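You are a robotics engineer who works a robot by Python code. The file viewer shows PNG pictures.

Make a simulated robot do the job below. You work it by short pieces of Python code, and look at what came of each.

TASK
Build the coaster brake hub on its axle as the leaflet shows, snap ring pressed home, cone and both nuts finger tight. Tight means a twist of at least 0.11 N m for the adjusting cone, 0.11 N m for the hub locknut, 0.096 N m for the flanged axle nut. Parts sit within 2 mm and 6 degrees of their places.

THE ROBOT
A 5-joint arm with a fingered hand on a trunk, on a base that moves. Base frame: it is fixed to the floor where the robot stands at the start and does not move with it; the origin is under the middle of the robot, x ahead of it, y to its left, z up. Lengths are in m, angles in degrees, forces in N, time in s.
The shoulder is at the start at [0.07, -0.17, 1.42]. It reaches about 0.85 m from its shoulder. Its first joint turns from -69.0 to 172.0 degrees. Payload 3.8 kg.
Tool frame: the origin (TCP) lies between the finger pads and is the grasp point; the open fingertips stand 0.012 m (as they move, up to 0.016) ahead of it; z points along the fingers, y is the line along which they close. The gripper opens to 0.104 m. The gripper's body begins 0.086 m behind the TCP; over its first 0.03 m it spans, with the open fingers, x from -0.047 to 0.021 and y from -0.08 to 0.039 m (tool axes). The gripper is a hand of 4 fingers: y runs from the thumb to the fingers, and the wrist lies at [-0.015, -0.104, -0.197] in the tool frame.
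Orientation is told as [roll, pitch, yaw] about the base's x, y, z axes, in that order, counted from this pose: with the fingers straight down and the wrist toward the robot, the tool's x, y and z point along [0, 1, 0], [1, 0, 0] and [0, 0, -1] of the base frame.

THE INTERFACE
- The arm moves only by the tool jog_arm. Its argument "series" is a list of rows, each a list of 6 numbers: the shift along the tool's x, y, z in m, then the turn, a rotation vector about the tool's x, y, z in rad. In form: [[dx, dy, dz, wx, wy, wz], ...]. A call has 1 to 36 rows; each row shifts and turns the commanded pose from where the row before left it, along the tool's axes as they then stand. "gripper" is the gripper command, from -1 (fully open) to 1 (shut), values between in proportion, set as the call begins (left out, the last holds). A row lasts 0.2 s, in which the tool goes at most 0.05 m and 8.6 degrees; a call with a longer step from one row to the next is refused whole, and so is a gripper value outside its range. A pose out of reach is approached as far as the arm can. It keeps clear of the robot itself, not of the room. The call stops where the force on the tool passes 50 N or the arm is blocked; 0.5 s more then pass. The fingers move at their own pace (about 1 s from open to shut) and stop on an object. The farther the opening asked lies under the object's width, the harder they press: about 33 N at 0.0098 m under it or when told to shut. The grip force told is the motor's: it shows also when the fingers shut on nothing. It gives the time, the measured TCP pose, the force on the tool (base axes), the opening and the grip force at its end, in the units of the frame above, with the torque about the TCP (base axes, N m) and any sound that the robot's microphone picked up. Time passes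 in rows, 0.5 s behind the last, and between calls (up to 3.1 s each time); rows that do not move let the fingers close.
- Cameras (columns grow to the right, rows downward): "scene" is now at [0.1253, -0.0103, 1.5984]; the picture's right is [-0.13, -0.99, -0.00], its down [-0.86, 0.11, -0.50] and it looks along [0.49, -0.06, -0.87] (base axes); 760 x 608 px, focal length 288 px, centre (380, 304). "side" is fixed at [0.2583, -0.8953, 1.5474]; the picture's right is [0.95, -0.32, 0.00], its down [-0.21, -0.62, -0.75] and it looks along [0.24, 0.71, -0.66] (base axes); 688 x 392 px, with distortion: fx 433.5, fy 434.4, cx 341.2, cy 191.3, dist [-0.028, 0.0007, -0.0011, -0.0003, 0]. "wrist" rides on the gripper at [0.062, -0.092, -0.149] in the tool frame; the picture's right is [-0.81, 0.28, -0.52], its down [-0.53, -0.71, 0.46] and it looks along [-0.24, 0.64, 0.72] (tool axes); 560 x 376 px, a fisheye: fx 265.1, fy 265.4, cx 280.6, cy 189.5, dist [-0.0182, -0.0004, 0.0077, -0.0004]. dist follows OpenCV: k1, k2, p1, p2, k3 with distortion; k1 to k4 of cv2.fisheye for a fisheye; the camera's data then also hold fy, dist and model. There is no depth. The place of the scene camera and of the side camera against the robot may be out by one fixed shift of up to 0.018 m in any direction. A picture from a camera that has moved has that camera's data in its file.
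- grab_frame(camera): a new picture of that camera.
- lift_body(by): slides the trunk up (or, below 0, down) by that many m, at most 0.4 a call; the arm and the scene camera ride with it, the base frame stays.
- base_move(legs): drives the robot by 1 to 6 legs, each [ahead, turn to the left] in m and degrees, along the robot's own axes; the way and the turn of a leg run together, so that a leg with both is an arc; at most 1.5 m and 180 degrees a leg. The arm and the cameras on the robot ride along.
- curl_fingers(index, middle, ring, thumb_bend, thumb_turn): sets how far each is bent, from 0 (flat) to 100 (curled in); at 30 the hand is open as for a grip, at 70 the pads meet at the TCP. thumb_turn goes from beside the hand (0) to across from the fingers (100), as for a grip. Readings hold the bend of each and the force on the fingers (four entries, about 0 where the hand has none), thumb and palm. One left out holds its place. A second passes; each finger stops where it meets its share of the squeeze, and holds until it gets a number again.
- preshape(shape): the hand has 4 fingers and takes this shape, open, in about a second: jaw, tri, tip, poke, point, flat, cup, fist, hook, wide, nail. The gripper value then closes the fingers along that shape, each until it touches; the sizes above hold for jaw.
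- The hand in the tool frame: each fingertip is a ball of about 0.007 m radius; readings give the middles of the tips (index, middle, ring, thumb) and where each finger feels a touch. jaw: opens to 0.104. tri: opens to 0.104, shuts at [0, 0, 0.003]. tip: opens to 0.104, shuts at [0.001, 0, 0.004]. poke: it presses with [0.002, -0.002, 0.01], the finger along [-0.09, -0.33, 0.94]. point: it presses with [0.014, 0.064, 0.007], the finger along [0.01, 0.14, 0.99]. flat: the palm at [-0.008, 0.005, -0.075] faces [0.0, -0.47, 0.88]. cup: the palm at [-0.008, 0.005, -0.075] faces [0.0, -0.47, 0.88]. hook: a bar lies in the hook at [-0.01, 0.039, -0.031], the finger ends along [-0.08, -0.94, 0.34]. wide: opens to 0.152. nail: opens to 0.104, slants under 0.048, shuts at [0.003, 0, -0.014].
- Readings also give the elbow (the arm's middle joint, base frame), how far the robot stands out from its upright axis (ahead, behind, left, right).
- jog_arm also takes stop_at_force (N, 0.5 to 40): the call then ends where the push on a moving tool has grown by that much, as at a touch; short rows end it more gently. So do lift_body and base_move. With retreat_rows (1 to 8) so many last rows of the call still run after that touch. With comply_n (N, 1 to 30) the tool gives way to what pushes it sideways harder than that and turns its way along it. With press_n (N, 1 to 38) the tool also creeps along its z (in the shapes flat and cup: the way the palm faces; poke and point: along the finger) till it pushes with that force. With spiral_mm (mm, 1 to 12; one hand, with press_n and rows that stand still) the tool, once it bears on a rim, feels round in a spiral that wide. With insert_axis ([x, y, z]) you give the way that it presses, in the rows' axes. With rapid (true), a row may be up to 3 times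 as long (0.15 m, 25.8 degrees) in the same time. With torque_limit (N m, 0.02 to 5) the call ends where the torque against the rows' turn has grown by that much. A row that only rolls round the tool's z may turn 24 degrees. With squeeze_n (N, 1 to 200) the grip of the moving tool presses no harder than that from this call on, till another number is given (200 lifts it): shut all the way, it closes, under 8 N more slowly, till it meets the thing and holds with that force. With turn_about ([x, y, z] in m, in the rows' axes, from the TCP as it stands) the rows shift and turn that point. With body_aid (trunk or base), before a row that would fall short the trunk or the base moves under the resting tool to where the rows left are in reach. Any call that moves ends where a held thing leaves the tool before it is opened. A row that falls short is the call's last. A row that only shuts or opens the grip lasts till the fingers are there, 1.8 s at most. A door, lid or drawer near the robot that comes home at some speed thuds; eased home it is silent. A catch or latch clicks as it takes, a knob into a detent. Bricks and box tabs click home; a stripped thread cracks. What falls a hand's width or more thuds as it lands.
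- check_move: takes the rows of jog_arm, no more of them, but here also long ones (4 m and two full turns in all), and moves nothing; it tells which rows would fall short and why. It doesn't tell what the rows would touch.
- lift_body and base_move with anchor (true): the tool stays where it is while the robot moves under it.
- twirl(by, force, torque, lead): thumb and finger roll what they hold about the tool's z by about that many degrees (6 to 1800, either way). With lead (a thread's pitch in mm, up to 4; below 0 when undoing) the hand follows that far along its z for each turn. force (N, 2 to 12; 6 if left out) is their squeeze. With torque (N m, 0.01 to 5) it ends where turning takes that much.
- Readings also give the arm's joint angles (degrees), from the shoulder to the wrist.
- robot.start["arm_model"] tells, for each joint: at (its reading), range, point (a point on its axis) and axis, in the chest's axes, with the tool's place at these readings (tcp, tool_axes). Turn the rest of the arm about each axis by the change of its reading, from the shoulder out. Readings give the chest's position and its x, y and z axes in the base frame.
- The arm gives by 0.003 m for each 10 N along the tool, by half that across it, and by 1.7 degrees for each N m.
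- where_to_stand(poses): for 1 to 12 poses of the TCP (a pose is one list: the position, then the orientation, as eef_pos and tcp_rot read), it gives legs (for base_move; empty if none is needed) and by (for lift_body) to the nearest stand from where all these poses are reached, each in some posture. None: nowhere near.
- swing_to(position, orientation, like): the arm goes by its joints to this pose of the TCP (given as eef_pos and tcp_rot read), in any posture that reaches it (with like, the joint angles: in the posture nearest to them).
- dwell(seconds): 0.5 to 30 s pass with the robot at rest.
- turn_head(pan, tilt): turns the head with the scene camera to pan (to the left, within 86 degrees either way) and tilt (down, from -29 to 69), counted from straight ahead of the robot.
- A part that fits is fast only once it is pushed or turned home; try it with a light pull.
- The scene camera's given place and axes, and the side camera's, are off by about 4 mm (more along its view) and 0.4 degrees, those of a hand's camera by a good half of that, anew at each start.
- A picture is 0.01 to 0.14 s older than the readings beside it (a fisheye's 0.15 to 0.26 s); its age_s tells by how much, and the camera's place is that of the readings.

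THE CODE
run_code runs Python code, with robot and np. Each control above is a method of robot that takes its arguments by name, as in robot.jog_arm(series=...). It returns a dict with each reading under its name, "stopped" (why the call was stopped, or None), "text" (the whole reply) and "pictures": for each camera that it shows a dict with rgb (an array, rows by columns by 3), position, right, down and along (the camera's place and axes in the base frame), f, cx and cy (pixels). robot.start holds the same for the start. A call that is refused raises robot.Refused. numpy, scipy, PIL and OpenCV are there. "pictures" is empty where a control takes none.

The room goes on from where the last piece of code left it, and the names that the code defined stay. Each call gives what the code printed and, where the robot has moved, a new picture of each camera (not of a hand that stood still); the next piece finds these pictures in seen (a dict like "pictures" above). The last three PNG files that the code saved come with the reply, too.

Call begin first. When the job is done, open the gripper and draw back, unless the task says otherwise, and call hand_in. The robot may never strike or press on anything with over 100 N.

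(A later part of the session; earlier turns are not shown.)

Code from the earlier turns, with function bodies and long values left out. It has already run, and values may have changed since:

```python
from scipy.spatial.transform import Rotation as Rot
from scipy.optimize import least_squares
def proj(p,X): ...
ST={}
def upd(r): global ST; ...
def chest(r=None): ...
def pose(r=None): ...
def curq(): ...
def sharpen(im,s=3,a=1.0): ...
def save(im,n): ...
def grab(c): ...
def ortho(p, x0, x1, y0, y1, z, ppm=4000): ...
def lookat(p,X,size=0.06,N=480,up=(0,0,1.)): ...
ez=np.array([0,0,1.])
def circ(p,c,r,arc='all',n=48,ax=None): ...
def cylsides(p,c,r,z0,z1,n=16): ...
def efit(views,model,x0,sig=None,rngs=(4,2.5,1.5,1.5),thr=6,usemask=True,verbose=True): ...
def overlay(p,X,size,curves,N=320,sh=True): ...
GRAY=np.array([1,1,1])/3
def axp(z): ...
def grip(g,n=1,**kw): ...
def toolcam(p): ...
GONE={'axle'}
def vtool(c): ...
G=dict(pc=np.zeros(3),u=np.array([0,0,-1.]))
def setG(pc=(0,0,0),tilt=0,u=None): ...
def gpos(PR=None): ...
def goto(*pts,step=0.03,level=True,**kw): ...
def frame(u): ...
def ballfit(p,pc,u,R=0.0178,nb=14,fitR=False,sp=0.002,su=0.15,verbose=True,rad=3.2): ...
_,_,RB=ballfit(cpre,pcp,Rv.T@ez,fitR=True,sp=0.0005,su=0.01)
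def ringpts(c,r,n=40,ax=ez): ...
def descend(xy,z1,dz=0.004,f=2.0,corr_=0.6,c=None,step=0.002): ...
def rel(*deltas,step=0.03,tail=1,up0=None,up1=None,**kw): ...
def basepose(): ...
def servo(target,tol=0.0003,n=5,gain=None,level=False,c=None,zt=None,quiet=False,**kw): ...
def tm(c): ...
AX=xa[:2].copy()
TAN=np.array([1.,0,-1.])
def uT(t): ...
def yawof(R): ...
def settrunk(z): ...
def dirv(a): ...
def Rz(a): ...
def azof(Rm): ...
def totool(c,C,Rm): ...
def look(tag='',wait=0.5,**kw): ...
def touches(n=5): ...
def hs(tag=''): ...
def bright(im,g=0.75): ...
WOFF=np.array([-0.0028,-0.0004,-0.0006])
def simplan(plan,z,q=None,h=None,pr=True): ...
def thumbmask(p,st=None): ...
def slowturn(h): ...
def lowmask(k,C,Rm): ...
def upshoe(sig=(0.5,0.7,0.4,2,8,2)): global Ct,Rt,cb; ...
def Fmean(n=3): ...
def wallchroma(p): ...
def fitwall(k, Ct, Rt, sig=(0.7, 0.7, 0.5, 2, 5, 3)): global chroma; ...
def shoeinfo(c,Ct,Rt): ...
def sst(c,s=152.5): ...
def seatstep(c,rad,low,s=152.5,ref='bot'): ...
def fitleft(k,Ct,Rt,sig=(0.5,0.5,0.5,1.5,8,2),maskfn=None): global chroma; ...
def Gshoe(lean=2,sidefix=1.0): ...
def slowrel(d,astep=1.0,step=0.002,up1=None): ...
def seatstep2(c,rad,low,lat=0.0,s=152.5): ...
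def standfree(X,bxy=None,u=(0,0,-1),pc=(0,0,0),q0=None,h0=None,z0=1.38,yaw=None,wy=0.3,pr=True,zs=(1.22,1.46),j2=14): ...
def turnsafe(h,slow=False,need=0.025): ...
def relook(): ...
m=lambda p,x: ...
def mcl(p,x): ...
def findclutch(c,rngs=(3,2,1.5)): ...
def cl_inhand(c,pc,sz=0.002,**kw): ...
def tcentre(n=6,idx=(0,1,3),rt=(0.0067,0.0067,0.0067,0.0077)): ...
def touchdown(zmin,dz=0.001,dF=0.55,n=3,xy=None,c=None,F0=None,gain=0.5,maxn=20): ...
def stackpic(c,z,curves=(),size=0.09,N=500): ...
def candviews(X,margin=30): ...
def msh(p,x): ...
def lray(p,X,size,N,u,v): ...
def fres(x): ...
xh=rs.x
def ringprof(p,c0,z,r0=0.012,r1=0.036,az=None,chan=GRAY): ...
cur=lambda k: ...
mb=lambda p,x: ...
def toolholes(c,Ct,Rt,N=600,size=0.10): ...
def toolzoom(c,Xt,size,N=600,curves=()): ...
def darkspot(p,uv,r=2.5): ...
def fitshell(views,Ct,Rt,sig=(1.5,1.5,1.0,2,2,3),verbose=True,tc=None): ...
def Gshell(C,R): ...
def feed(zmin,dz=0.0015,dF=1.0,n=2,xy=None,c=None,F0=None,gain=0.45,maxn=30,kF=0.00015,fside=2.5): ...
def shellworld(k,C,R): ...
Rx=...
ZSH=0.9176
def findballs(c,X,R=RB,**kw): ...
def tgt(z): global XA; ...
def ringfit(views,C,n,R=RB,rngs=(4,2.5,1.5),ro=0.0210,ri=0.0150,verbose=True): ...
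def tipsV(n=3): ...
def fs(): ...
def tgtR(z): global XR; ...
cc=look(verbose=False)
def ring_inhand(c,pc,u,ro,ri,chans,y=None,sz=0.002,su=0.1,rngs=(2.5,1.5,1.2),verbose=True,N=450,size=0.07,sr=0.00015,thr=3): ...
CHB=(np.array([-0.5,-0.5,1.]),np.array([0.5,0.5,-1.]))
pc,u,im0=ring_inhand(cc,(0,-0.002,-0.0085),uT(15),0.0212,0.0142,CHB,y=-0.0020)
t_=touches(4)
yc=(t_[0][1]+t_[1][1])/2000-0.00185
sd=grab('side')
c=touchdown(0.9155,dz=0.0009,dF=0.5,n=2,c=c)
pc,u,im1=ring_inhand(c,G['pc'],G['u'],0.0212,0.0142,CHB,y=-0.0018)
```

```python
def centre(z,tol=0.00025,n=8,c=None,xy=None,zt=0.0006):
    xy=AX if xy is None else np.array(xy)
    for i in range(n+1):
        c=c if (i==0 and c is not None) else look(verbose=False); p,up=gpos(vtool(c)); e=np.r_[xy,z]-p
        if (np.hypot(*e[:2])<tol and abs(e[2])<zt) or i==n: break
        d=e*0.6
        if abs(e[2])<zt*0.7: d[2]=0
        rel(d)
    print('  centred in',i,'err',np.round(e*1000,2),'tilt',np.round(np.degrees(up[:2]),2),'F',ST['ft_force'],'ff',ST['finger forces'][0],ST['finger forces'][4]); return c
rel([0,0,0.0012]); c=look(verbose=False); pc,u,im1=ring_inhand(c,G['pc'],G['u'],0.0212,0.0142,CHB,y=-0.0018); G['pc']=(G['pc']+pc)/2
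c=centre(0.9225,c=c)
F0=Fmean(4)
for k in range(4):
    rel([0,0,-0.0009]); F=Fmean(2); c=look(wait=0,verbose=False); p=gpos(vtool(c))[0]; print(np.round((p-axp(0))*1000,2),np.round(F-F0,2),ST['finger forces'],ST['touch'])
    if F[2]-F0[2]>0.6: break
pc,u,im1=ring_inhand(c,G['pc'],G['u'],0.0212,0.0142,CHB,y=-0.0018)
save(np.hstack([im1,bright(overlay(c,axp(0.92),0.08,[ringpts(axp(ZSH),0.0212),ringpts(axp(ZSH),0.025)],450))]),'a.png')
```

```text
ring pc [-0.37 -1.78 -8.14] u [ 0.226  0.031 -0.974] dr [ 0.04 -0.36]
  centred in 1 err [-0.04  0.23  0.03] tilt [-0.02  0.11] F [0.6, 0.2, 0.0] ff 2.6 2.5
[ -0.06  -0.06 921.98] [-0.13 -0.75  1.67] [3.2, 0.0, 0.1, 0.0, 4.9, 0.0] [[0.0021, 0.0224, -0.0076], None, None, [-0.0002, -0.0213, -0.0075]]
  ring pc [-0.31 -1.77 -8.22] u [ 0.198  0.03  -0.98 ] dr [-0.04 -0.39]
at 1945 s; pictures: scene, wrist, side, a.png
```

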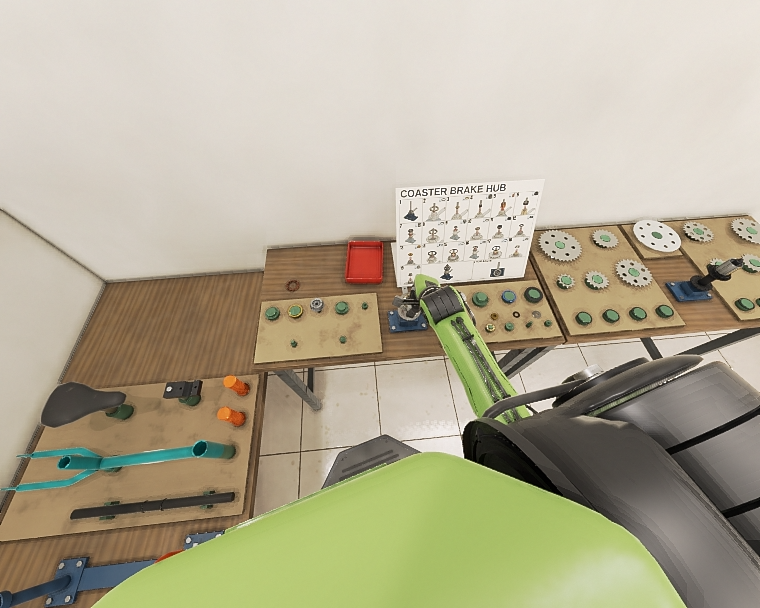

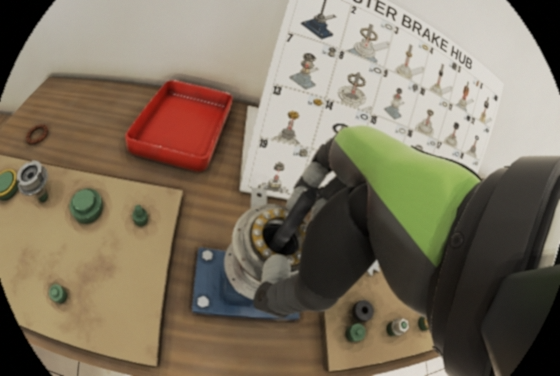

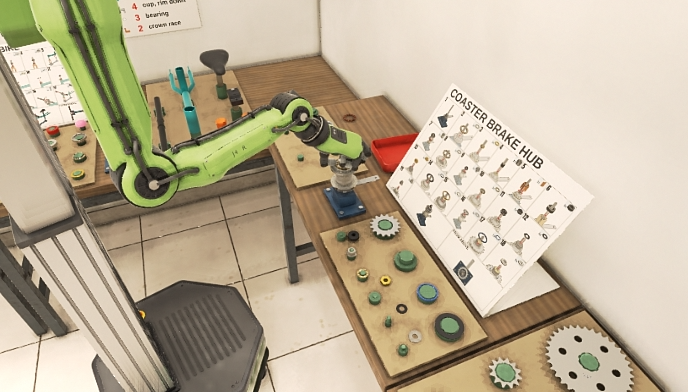

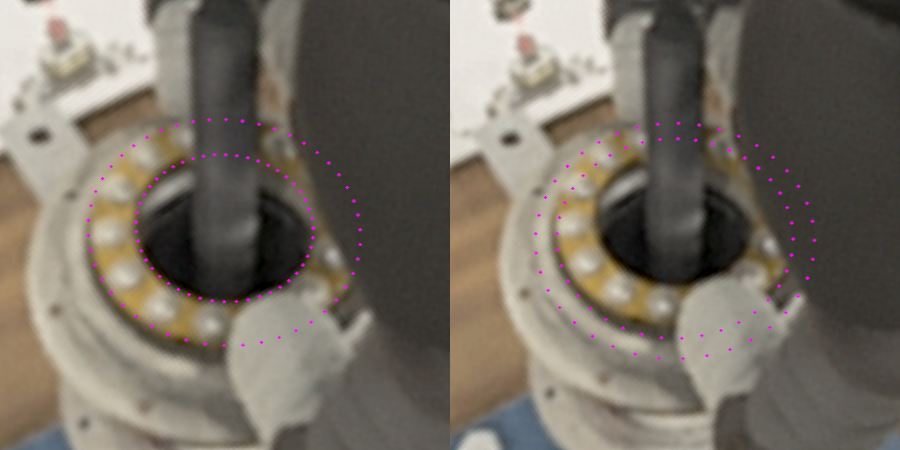

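```python
ZSH=0.9189
grip(0.12,4,squeeze_n=10); hs()
c1=look(verbose=False)
rel([0,0,0.008],step=0.003); rel([0,0,0.065],step=0.015)
goto((0.535,-0.20,1.0)); c3=look()
goto((0.485,-0.215,0.96)); c4=look()
Cb,nb_,rr=ringfit([c3,c4],axp(0.9155),ez,rngs=(3,2,1.5)); print(np.round((Cb-axp(0))*1000,2),np.degrees(nb_[:2]))
save(np.hstack([bright(sharpen(lookat(k,axp(0.915),0.08,460),2)) for k in (c1,c3,c4)]),'a.png')
```

```text
open 0.0457 ff 0.0 4.1 touch [None, [-2.2, -26.6, -6.2]] q [ -7.  14. 105. -60.  44.]
 loc n=124+0 med=0.40 w=[-1.1 -0.1  0.5  2.5 -0.2  1.5] sdTCP=[0.13 0.12 0.13]
 loc n=149+11 med=0.34 w=[ 0.   0.4  0.2 -0.3 -0.2 -1.3] sdTCP=[0.1  0.12 0.17]
  fit [ 521.61 -147.73  918.75   -0.21   -0.01   21.13   14.06] sd [0.1  0.04 0.22 0.1  0.09 0.06 0.04] n 156/192 med 0.12px
[ -1.01  -0.22 918.75] [-1.2101 -0.0486]
at 1953 s; pictures: scene, wrist, side, a.png
```

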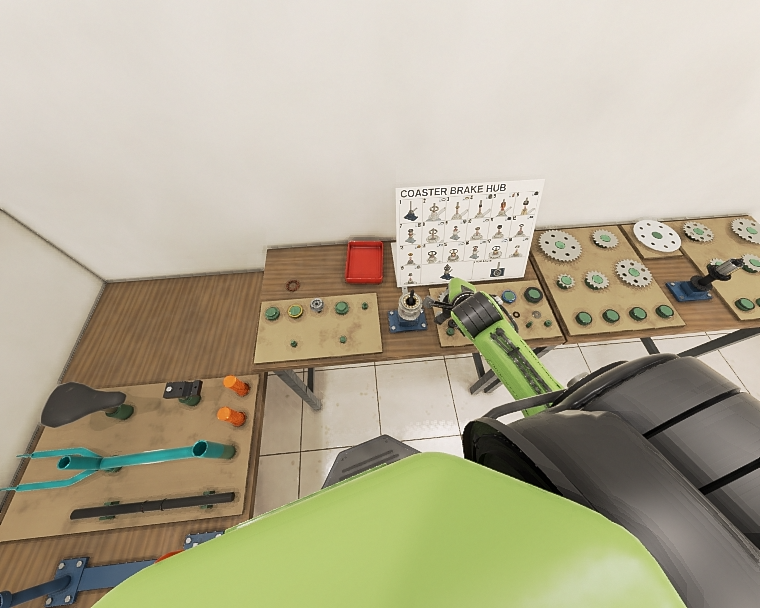

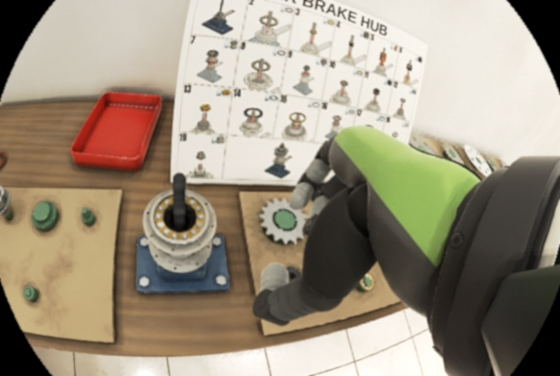

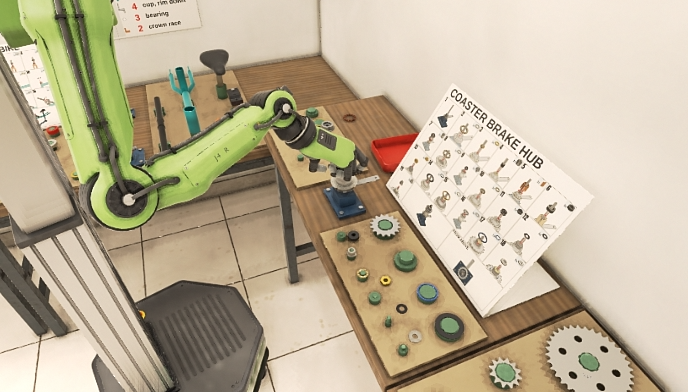

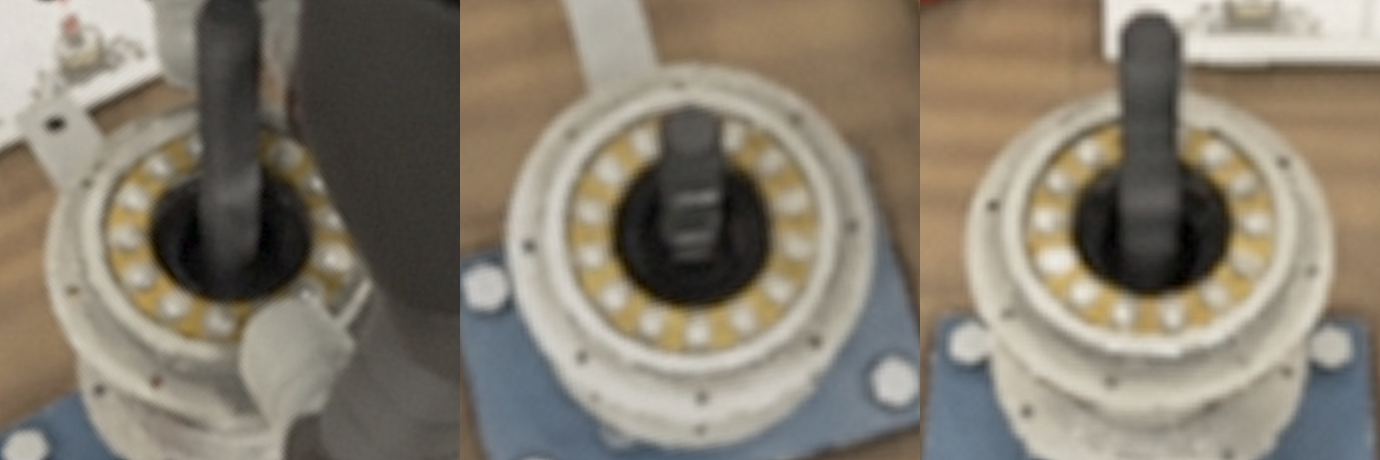

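```python
def shellholes(views,C,R,verbose=True):
    """shell pose from spoke holes only"""
    hol=np.array([[0.0285*np.cos(a),0.0285*np.sin(a),z] for z in (0,-0.0436) for a in xh[3]+np.arange(8)*np.pi/4])
    ps=lambda x:(C+x[:3]*1e-3,Rot.from_rotvec(x[3:],degrees=True).as_matrix()@R)
    x=np.zeros(6)
    def obsv(x,rg):
        C_,R_=ps(x); Hh=C_+hol@R_.T; out=[]
        for k,p in enumerate(views):
            uv=proj(p,Hh); mk=thumbmask(p); d=p['position']-C_; d[2]=0; d/=np.linalg.norm(d)
            for i in range(16):
                ca_=(Hh[i]-C_)@d/0.0285
                if mk[int(uv[i,1]),int(uv[i,0])]==0 or ca_<(0.35 if i>=8 else -0.75): continue
                m,a=darkspot(p,uv[i],rg); out.append((k,i,m,a))
        return out
    best=max(np.arange(-22,23,2.),key=lambda a:sum(o[3] for o in obsv(np.r_[0,0,0,0,0,a],1.0))); x[5]=best
    for rg in (2,1.5):
        ob=[o for o in obsv(x,rg) if o[3]>6]
        def f(y):
            C_,R_=ps(y); Hh=C_+hol@R_.T; o=np.concatenate([(proj(views[k],Hh[i][None])[0]-m)/0.15 for k,i,m,a in ob]); return np.r_[np.sign(o)*np.sqrt(np.log1p(o*o)),y/[2,2,1,3,3,30]]
        x=least_squares(f,x).x
    C_,R_=ps(x)
    if verbose: print('shell top flange',np.round((C_-axp(0))*1000,2),'bottom',np.round((C_-0.0519*R_[:,2]-axp(0))*1000,2),'tilt deg',np.round(np.degrees(R_[:2,2]),2),'spin',round(x[5],1),'n',len(ob))
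    return C_,R_
Cx,Rx=shellholes([c3,c4],axp(0.9123),Rz(azof(Rx)))
for k in (c3,c4): shellholes([k],Cx,Rx)
save(np.hstack([toolholes(k,*totool(k,Cx,Rx),600) for k in (c3,c4)]),'a.png')
```

```text
shell top flange [ -0.35  -0.09 912.67] bottom [  0.15   0.22 860.77] tilt deg [-0.56 -0.34] spin -0.9 n 17
shell top flange [ -0.31  -0.2  911.58] bottom [ -0.91  -0.04 859.68] tilt deg [ 0.67 -0.18] spin 0.0 n 8
shell top flange [  0.2   -0.02 912.6 ] bottom [ -0.     0.18 860.7 ] tilt deg [ 0.23 -0.22] spin 0.1 n 9
at 1953 s; pictures: a.png
```

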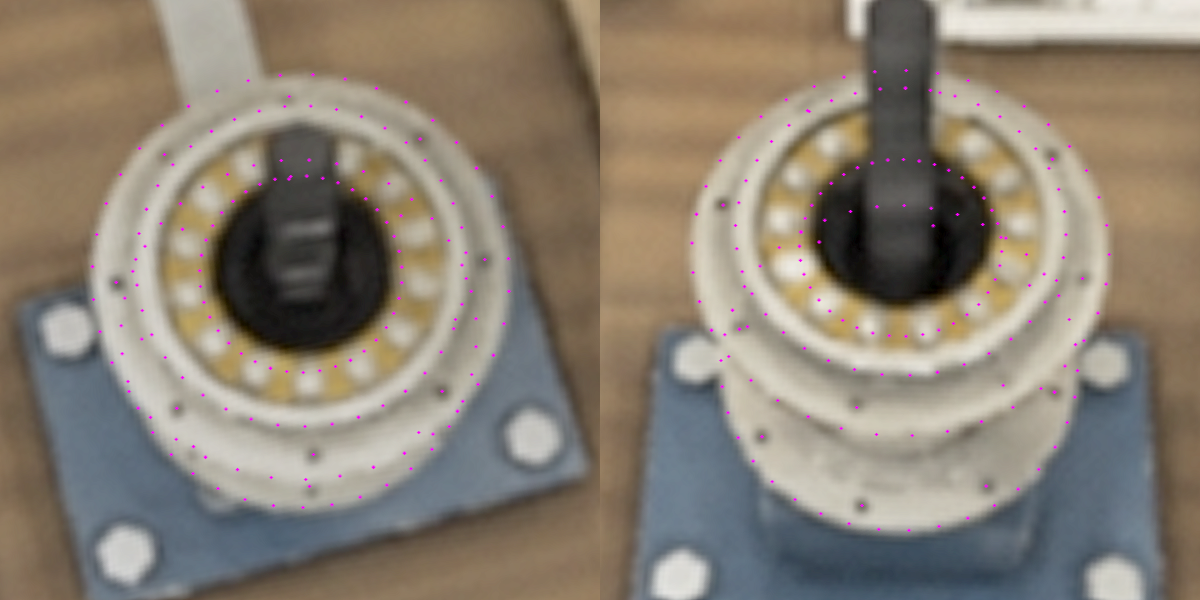

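```python
XD=np.array([0.5586,0.1148,0.848])
cand=candviews(XD,25); sel=[]
for lo,hi in ((-10,8),(8,18),(18,30),(30,42),(42,58),(58,90)):
    a=sorted([k for k in cand if lo<=k[1]<hi],key=lambda k:k[0])
    if a: sel.append(a[0]); print(a[0][:3],len(a))
ims=[bright(sharpen(lookat(a[3],XD,0.085,440),2)) for a in sel]
while len(ims)<6: ims.append(ims[0]*0)
save(np.vstack([np.hstack(ims[:3]),np.hstack(ims[3:6])]),'a.png')
```

```text
(np.float64(0.219), 6, -128) 27
(np.float64(0.226), 9, -126) 13
(np.float64(0.23), 27, -150) 28
(np.float64(0.23), 31, -91) 72
(np.float64(0.154), 53, -167) 274
(np.float64(0.168), 59, -153) 28
at 1953 s; pictures: a.png
```

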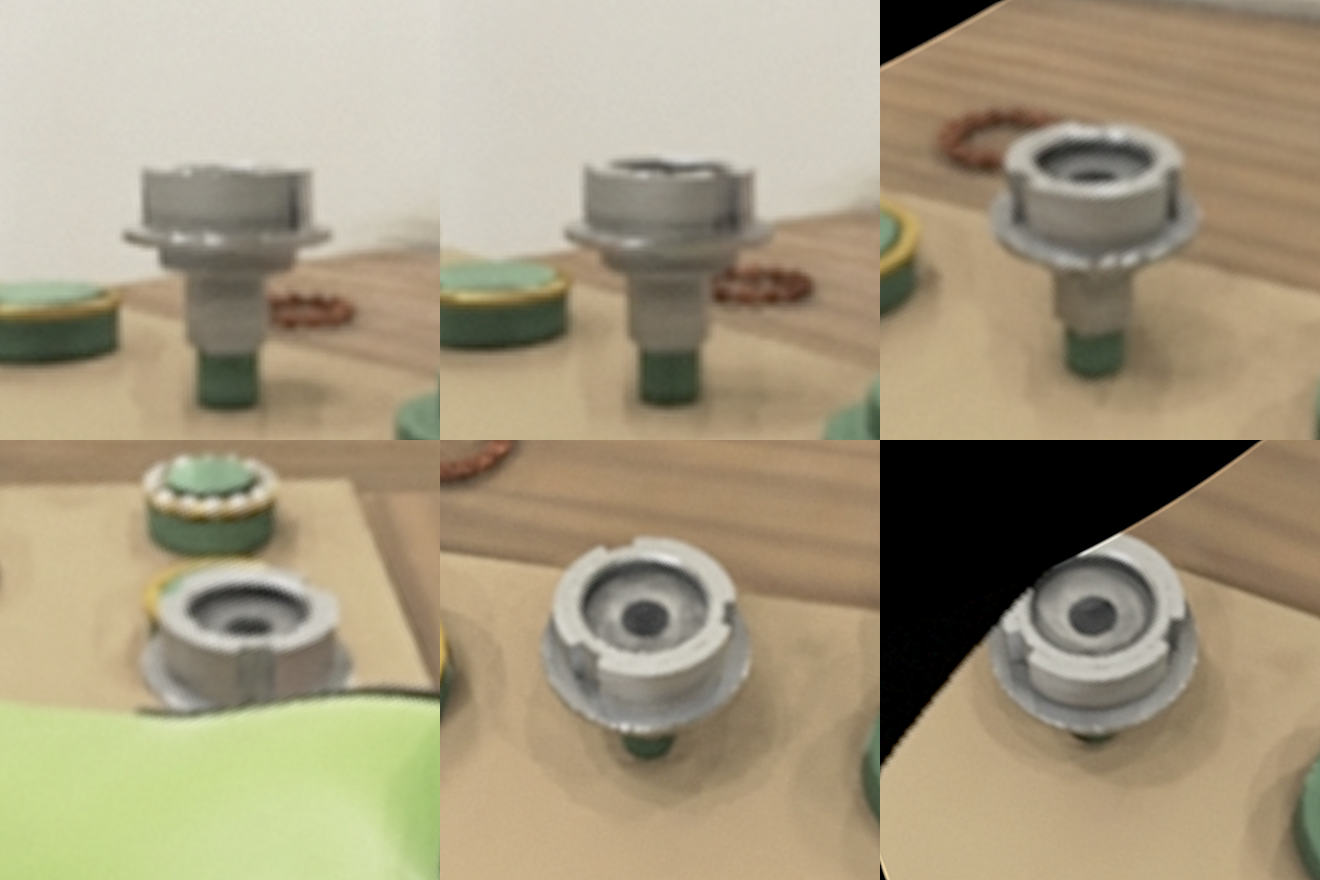

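```python
vd=[tm(sel[i][3]) for i in (0,1,2,4)]
def mdr(p,x):
    el=np.degrees(np.arcsin((p['position'][2]-0.85)/np.linalg.norm(p['position']-XD))); c0=x[:2]
    out=[(circ(p,np.r_[c0,x[4]],x[5],(-110,110) if el>20 else (60,110)),None)]
    if el<15: out+=[(cylsides(p,c0,x[3],x[2]-0.009,x[2]-0.002,8),GRAY),(circ(p,np.r_[c0,x[2]],x[3],(110,250)),GRAY),(cylsides(p,c0,x[7],0.824,0.830,8),None),(circ(p,np.r_[c0,x[4]],x[5],(-110,-60)),None)]
    else: out+=[(circ(p,np.r_[c0,x[2]],x[3],(100,260)),TAN),(circ(p,np.r_[c0,x[2]],x[6],(100,260)),GRAY)]
    return out
x=efit(vd,mdr,[0.5596,0.1148,0.8575,0.0165,0.844,0.020,0.0116,0.0078],sig=[.002,.002,.002,.001,.002,.001,.001,.001],rngs=(3,2,1.5)); xdr=x.copy()
def drcurves(x): return [ringpts(np.r_[x[:2],x[2]],x[3]),ringpts(np.r_[x[:2],x[2]],x[6]),ringpts(np.r_[x[:2],x[4]],x[5]),ringpts(np.r_[x[:2],0.8215],x[7],16)]+[np.array([np.r_[x[:2],x[2]]+r_*dirv(a_) for r_ in (0.014,0.0155,0.017,0.0185)]) for a_ in (34,154,274)]
XP=np.array([0.5731,-0.2795,0.8245])
cs_=sorted([a for a in candviews(XP,35) if a[1]>65],key=lambda a:a[0]); print(cs_[0][:3],len(cs_))
o=bright(sharpen(ortho(cs_[0][3],XP[0]-0.045,XP[0]+0.045,XP[1]-0.045,XP[1]+0.045,0.8245,5000),3))
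save(np.hstack([bright(overlay(k,XD,0.085,drcurves(x),450)) for k in (vd[0],vd[3])]+[o[:450,:450]]),'a.png')
```

```text
fit [563.65 118.78 856.93  16.86 844.05  20.73  12.31   8.37] sd [0.08 0.09 0.08 0.05 0.08 0.07 0.09 0.06] n 195/266 med 0.18px
(np.float64(0.205), 76, -175) 13
at 1953 s; pictures: a.png
```

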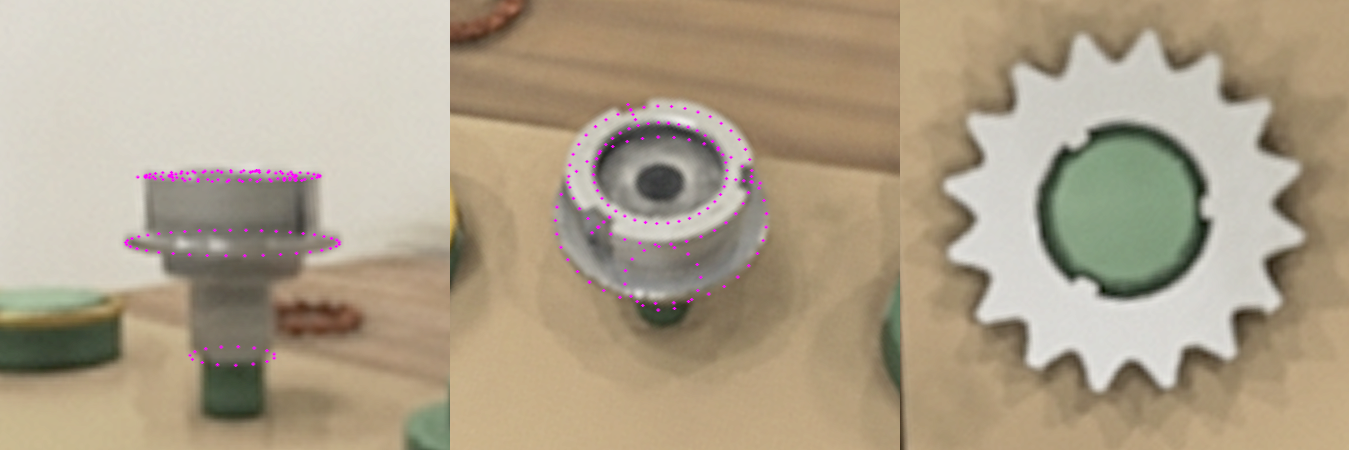

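```python
p,u=gpos(); print(p,u,curq(),basepose())
um=gpos()[1]
rel((0,0,0.09),up0=um,up1=um,step=0.02)
print(gpos(),curq())
setG((-0.0025,-0.0020,0.0048),0)
print(gpos())
XD=np.array([xdr[0],xdr[1],xdr[2]-0.004])
for yw in (20,27,34,40): standfree(XD,pc=G['pc'],yaw=yw,wy=2)
for yw in (-10,0,10,20,30): standfree(axp(0.93),pc=G['pc'],yaw=yw,wy=2)
```

```text
[ 0.4825 -0.2162  0.9602] [0.0051 0.0024 1.    ] [-16.8  26.9 118.4 -67.2  63.9] (np.float64(-0.0), np.float64(-0.0543), np.float64(17.686607276545065))
(array([ 0.4842, -0.2164,  1.0512]), array([ 0.002 , -0.0003,  1.    ])) [-10.4  29.9 132.7 -91.   71. ]
(array([ 0.4851, -0.2154,  1.0385]), array([-0.1624, -0.19  ,  0.9683]))
[0.564 0.119 0.853] cost 1.7 q [  1.  22.  96. -66.  38.] h 52.0 z 1.365 yaw 20.0 cond 3.7 {'driver': -0.008}
[0.564 0.119 0.853] cost 2.2 q [  6.  13.  81. -52.  21.] h 45.7 z 1.424 yaw 26.9 cond 4.1 {'driver': -0.008}
[0.564 0.119 0.853] cost 21.0 q [ 14.  -0.  83. -60.  -1.] h 32.4 z 1.372 yaw 32.9 cond 3.9 {'driver': -0.008}
[0.564 0.119 0.853] cost 51.5 q [ 19.  -9.  78. -62. -15.] h 23.2 z 1.355 yaw 38.5 cond 4.1 {'driver': -0.008}
[ 0.523 -0.148  0.93 ] cost 1.9 q [ -6.  25. 121. -87.  45.] h 26.1 z 1.358 yaw -10.0 cond 3.9 {'axle': 0.001}
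[ 0.523 -0.148  0.93 ] cost 1.4 q [ -2.  14. 111. -74.  23.] h 18.4 z 1.403 yaw -0.0 cond 3.3 {'axle': 0.001}
[ 0.523 -0.148  0.93 ] cost 26.2 q [  7.  -2. 106. -76.  -4.] h 5.1 z 1.383 yaw 8.9 cond 3.1 {'axle': 0.001}
[ 0.523 -0.148  0.93 ] cost 81.4 q [ 13. -15. 101. -81. -26.] h -6.3 z 1.358 yaw 18.4 cond 3.3 {'axle': 0.001}
[ 0.523 -0.148  0.93 ] cost 148.9 q [ 18. -24.  97. -87. -42.] h -15.1 z 1.328 yaw 28.3 cond 3.5 {'axle': 0.001}
at 1955 s; pictures: scene, wrist, side
```

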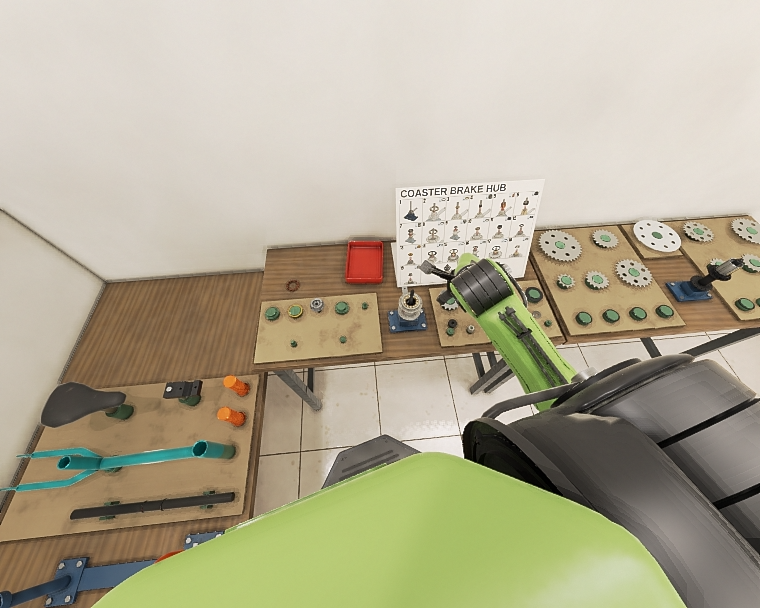

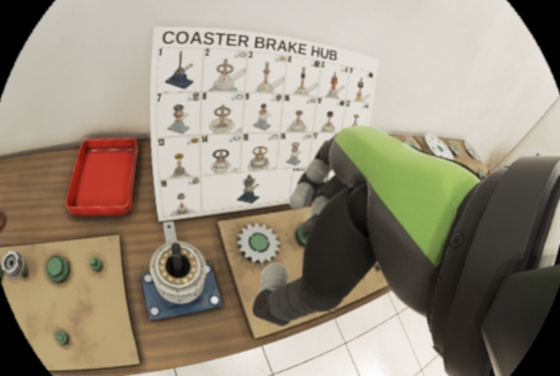

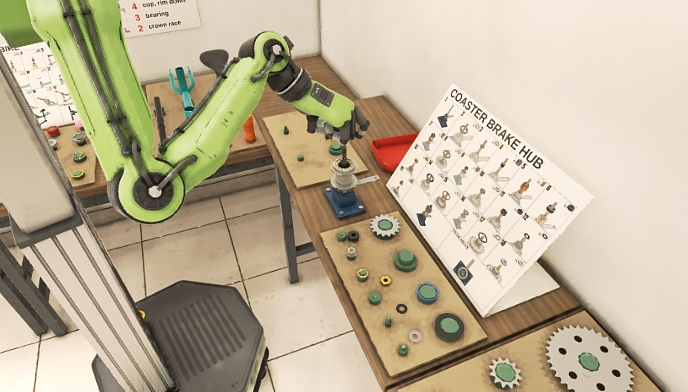

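```python
upd(robot.preshape(shape='tri')); grip(-0.1,3,squeeze_n=12); fs()
q_,h_,z_=standfree(XD,pc=G['pc'],yaw=30,wy=2,j2=8)
slowrel((0.0,0,0.01),astep=3,step=0.01,up1=ez); print(gpos(),curq())
print(simplan([(h_,(XD[0]-0.0,XD[1],1.03)),(None,(XD[0],XD[1],XD[2]+0.04)),(None,XD)],z_))
```

```text
open 0.0571 bend {'bend': [48.0, 48.0, 95.0, 48.0, 100.0]} tips [[9.0, 35.0, 5.0], [-9.0, 36.0, 4.0], [-25.0, -7.0, -54.0], [1.0, -36.0, 3.0]] ff [0.1, 0.0, 0.0, 0.1, 0.1, 0.0] tri
[0.564 0.119 0.853] cost 2.5 q [ 11.   5.  84. -59.   9.] h 37.8 z 1.384 yaw 29.8 cond 3.8 {'driver': -0.008}
(array([ 0.485 , -0.2163,  1.0493]), array([0.0094, 0.    , 1.    ])) [  -2.2   25.8  130.8 -101.6   46.6]
37.76668490621693 [ 0.51  -0.04   1.012] -> (np.float64(0.5636457167616181), np.float64(0.11878097650703796), 1.03) [ 19.   7. 110. -93.  11.] yaw 27 cond,e [4.091 0.   ] clear 0.11
None [0.564 0.119 1.03 ] -> (np.float64(0.5636457167616181), np.float64(0.11878097650703796), np.float64(0.8929250334283997)) [ 11.   6.  92. -67.   9.] yaw 29 cond,e [3.542 0.   ] clear 0.032
None [0.564 0.119 0.893] -> [0.5636 0.1188 0.8529] [ 11.   5.  84. -59.   9.] yaw 30 cond,e [3.828 0.   ] clear -0.008
[np.float64(4.091293289420742), np.float64(9.99999980602041e-09), np.float64(-0.008)]
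at 1960 s; pictures: scene, wrist, side
```

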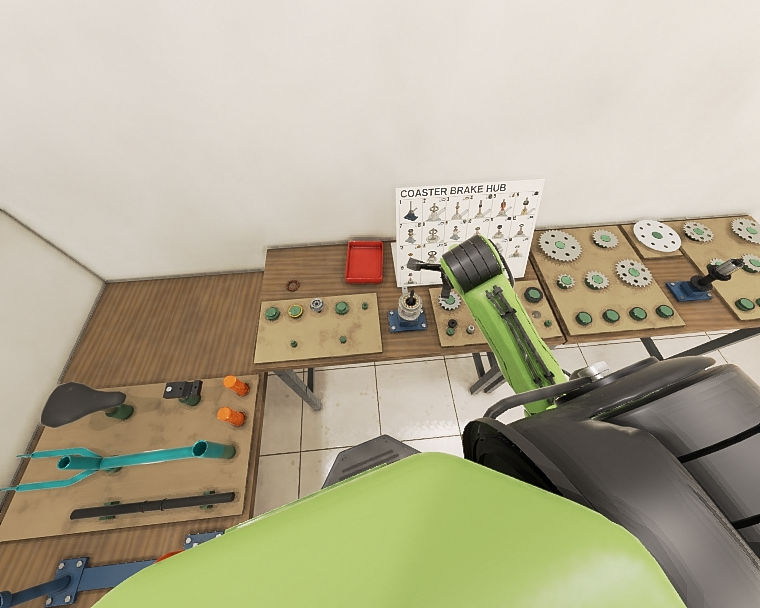

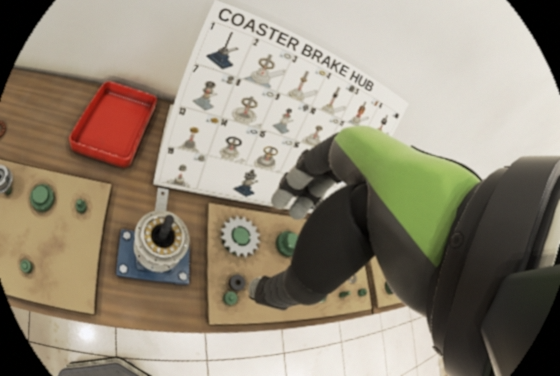

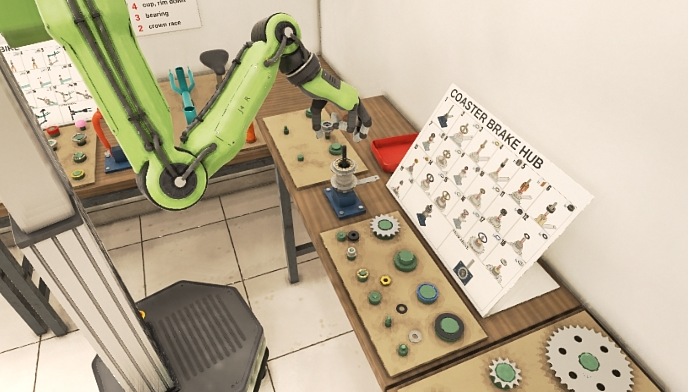

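```python
z0=chest()[0][2]; print(z0)
print(simplan([(41,(XD[0]-0.0,XD[1],1.03)),(None,(XD[0],XD[1],XD[2]+0.04)),(None,XD)],z0))
turnsafe(41)
goto((XD[0],XD[1],1.03)); goto((XD[0],XD[1],XD[2]+0.05)); c=relook(); print(curq(),yawof(pose()[1]),c['w'],c['n'])
def mdr(p,x):
    return [(circ(p,[x[0],x[1],x[2]],x[3],'far'),TANE),]
save(np.hstack([bright(overlay(c,XD,0.07,[ringpts([xdr[0],xdr[1],xdr[2]],xdr[3]),ringpts([xdr[0],xdr[1],xdr[4]],xdr[5])],500)),bright(sharpen(lookat(c,XD,0.07,500),2))]),'a.png')
```

```text
1.4193
41 [ 0.509 -0.011  1.047] -> (np.float64(0.5636457167616181), np.float64(0.11878097650703796), 1.03) [ 15.  11. 108. -87.  18.] yaw 24 cond,e [4.091 0.   ] clear 0.157
None [0.564 0.119 1.03 ] -> (np.float64(0.5636457167616181), np.float64(0.11878097650703796), np.float64(0.8929250334283997)) [  9.   9.  87. -60.  15.] yaw 28 cond,e [3.732 0.   ] clear 0.032
None [0.564 0.119 0.893] -> [0.5636 0.1188 0.8529] [  9.   8.  79. -52.  14.] yaw 29 cond,e [4.111 0.   ] clear -0.008
[np.float64(4.111275550120085), np.float64(9.999999829687405e-09), np.float64(-0.008)]
turn clear 0.088
 loc n=11+22 med=0.49 w=[-0.2 -0.  -0.5  0.6  0.1 -0.6] sdTCP=[0.19 0.21 0.3 ]
[  8.9   8.9  89.4 -62.7  15.1] 27.500000000000004 [-0.0002 -0.     -0.0005  0.0006  0.0001 -0.0006] 11
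at 1966 s; pictures: scene, wrist, side, a.png
```

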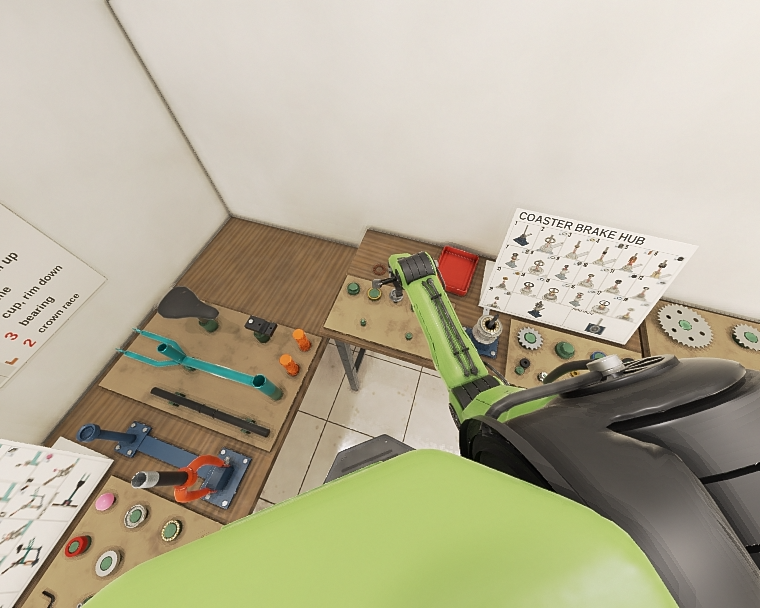

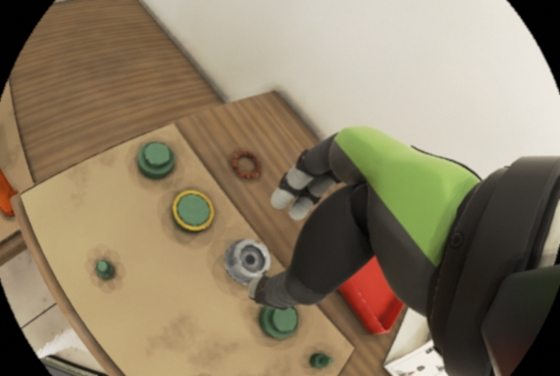

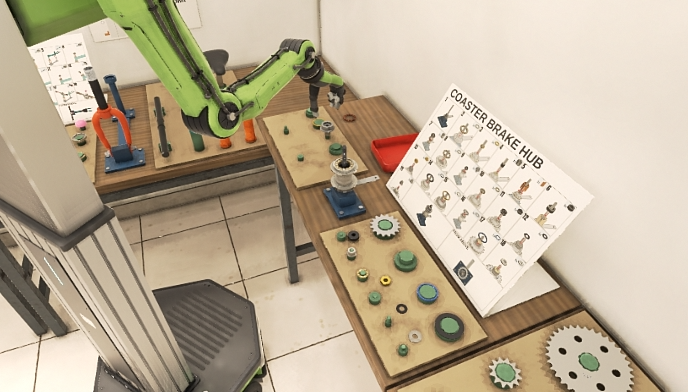

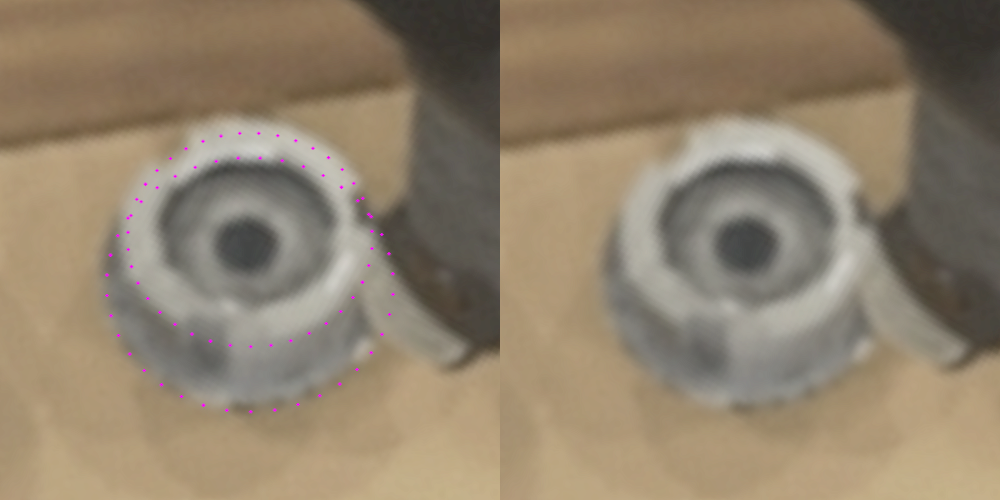

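```python
def mdr(p,x):
    c0=np.r_[x[0],x[1],x[2]]
    return [(circ(p,c0,x[3],(100,260)),TAN),(circ(p,c0-[0,0,x[4]],x[5],(-80,80)),TAN),(circ(p,c0,x[6],(110,250)),GRAY)]
def fitdr(vs,x0,sz=0.002,verbose=True):
    return efit([tm(k) for k in vs],mdr,x0,sig=[.003,.003,sz,.0002,.0006,.0002,.0003],rngs=(3,2,1.5),thr=3,verbose=verbose)
x0=[xdr[0],xdr[1],xdr[2],0.0169,0.0135,0.0207,0.0123]
xa=fitdr([c],x0); V=[c]
goto((xa[0],xa[1],XD[2]+0.025)); c=look(); V.append(c); xb=fitdr([c],xa); xc=fitdr(V,xa)
save(np.hstack([bright(overlay(k,XD,0.07,[cv[0] for cv,ch in mdr(k,xc)],500)) for k in V]),'a.png')
```

```text
fit [563.87 119.12 858.65  17.2   13.35  20.7   11.99] sd [0.72 0.12 1.22 0.15 0.49 0.16 0.16] n 54/60 med 0.17px
 loc n=9+21 med=0.43 w=[ 0.1  0.4 -0.1  1.5 -1.1  2.7] sdTCP=[0.17 0.21 0.32]
  fit [563.93 119.29 858.52  17.28  13.31  20.69  11.76] sd [0.76 0.1  1.12 0.14 0.47 0.16 0.15] n 51/60 med 0.16px
  fit [563.6  119.22 858.83  17.36  13.09  20.65  11.81] sd [0.54 0.09 0.85 0.13 0.41 0.14 0.14] n 105/120 med 0.19px
at 1967 s; pictures: scene, wrist, side, a.png
```

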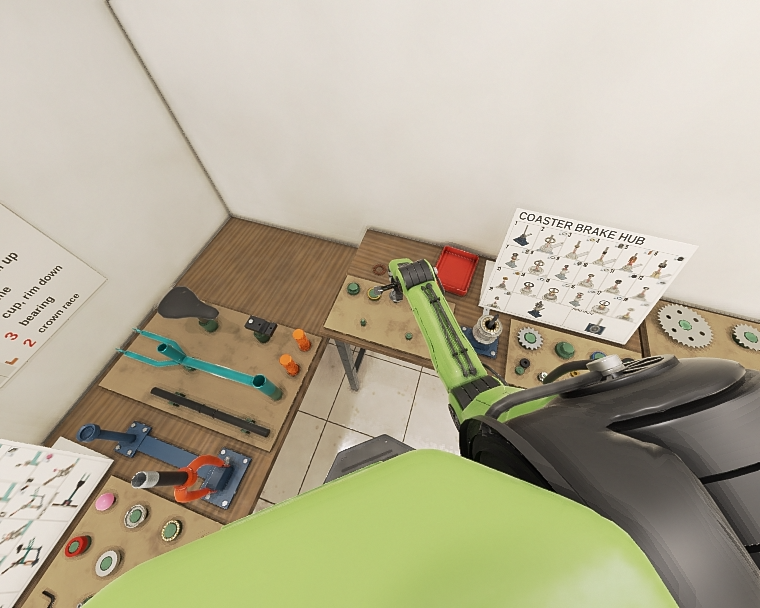

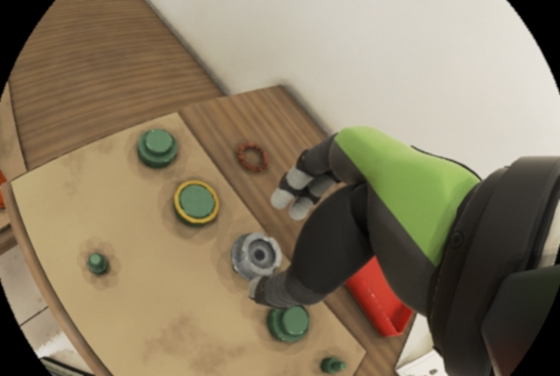

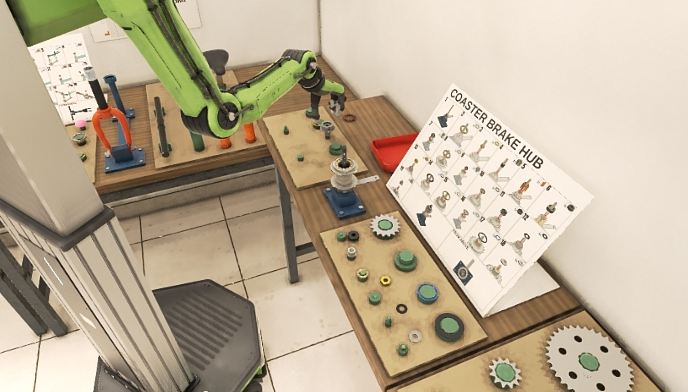

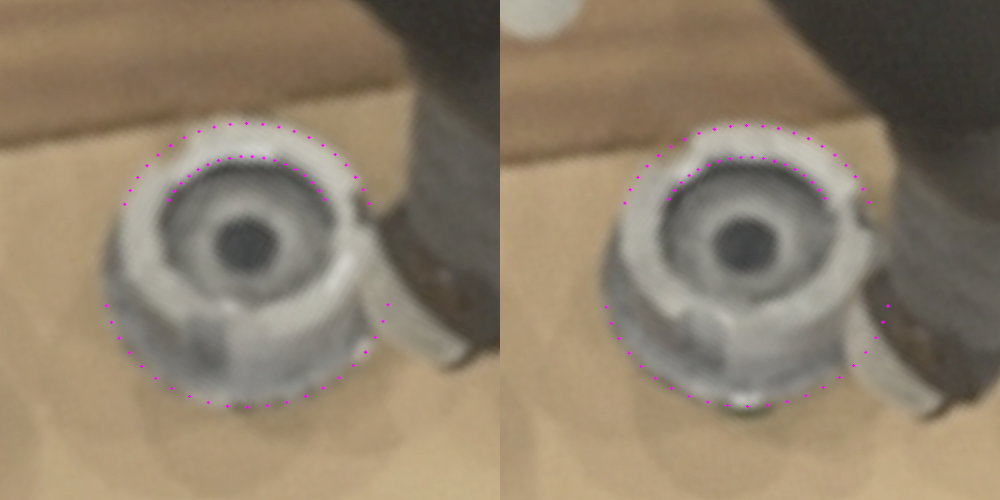

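```python
XDc=np.array([0.5641,0.1192]); ZD=0.858
def tdr(z):
    def f(c):
        x=fitdr([c],[XDc[0],XDc[1],ZD,0.0172,0.0132,0.0207,0.0119],sz=0.0001,verbose=False); return np.r_[x[:2],z]
    return f
grip(0.0,3)
c=servo(tdr(0.868),tol=0.0004,level=True,n=3)
F0=Fmean(3)
rel((0,0,-0.0145),step=0.003,stop_at_force=2.5,soft=True)
c=servo(tdr(0.8533),tol=0.0004,level=True,n=3); fs(); print(Fmean(3)-F0)
sd=grab('side')
save(np.hstack([bright(sharpen(lookat(c,np.r_[XDc,0.853],0.09,500),2)),bright(sharpen(lookat(sd,np.r_[XDc,0.853],0.14,500),2))]),'a.png')
```

```text
servo 0: err mm [  0.01  -1.12 -11.54] tilt deg [-0.38 -0.43] n 9 F [-0.6, -0.3, 0.8] ('target', array([564.3, 119.2, 868. ]))
  servo 1: err mm [-0.24 -0.79  0.04] tilt deg [0.03 0.07] n 9 F [-0.6, 1.1, -1.3] ('target', array([564., 119., 868.]))
  servo 2: err mm [-0.61 -0.65 -1.03] tilt deg [0.02 0.17] n 9 F [0.3, 1.2, 0.0] ('target', array([563.8, 119.2, 868. ]))
  servo 3: err mm [0.   0.88 0.02] tilt deg [-0.05  0.26] n 9 F [-0.4, 0.1, 0.6] ('target', array([564. , 119.4, 868. ]))
  servo 0: err mm [ 0.45  0.98 -0.79] tilt deg [0.14 0.14] n 9 F [-0.3, -0.8, 0.5] ('target', array([564. , 119.5, 853.3]))
  servo 1: err mm [ 0.09  1.03 -0.64] tilt deg [0.14 0.14] n 9 F [-1.5, 0.8, 0.6] ('target', array([563.6, 119.6, 853.3]))
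  servo 2: err mm [0.73 0.18 0.16] tilt deg [0.06 0.1 ] n 9 F [-1.2, -0.2, 0.5] ('target', array([564. , 119.4, 853.3]))
  servo 3: err mm [-0.59 -0.01  0.31] tilt deg [0.13 0.13] n 9 F [0.4, -0.5, 0.1] ('target', array([563.8, 119.5, 853.3]))
open 0.052 bend {'bend': [50.0, 50.0, 95.0, 50.0, 100.0]} tips [[9.0, 33.0, 5.0], [-10.0, 32.0, 3.0], [-25.0, -7.0, -54.0], [1.0, -34.0, 3.0]] ff [0.1, 0.2, 0.0, 0.0, 0.0, 0.0] tri
[-0.1233 -0.1967 -0.1033]
at 1980 s; pictures: scene, wrist, side, a.png
```

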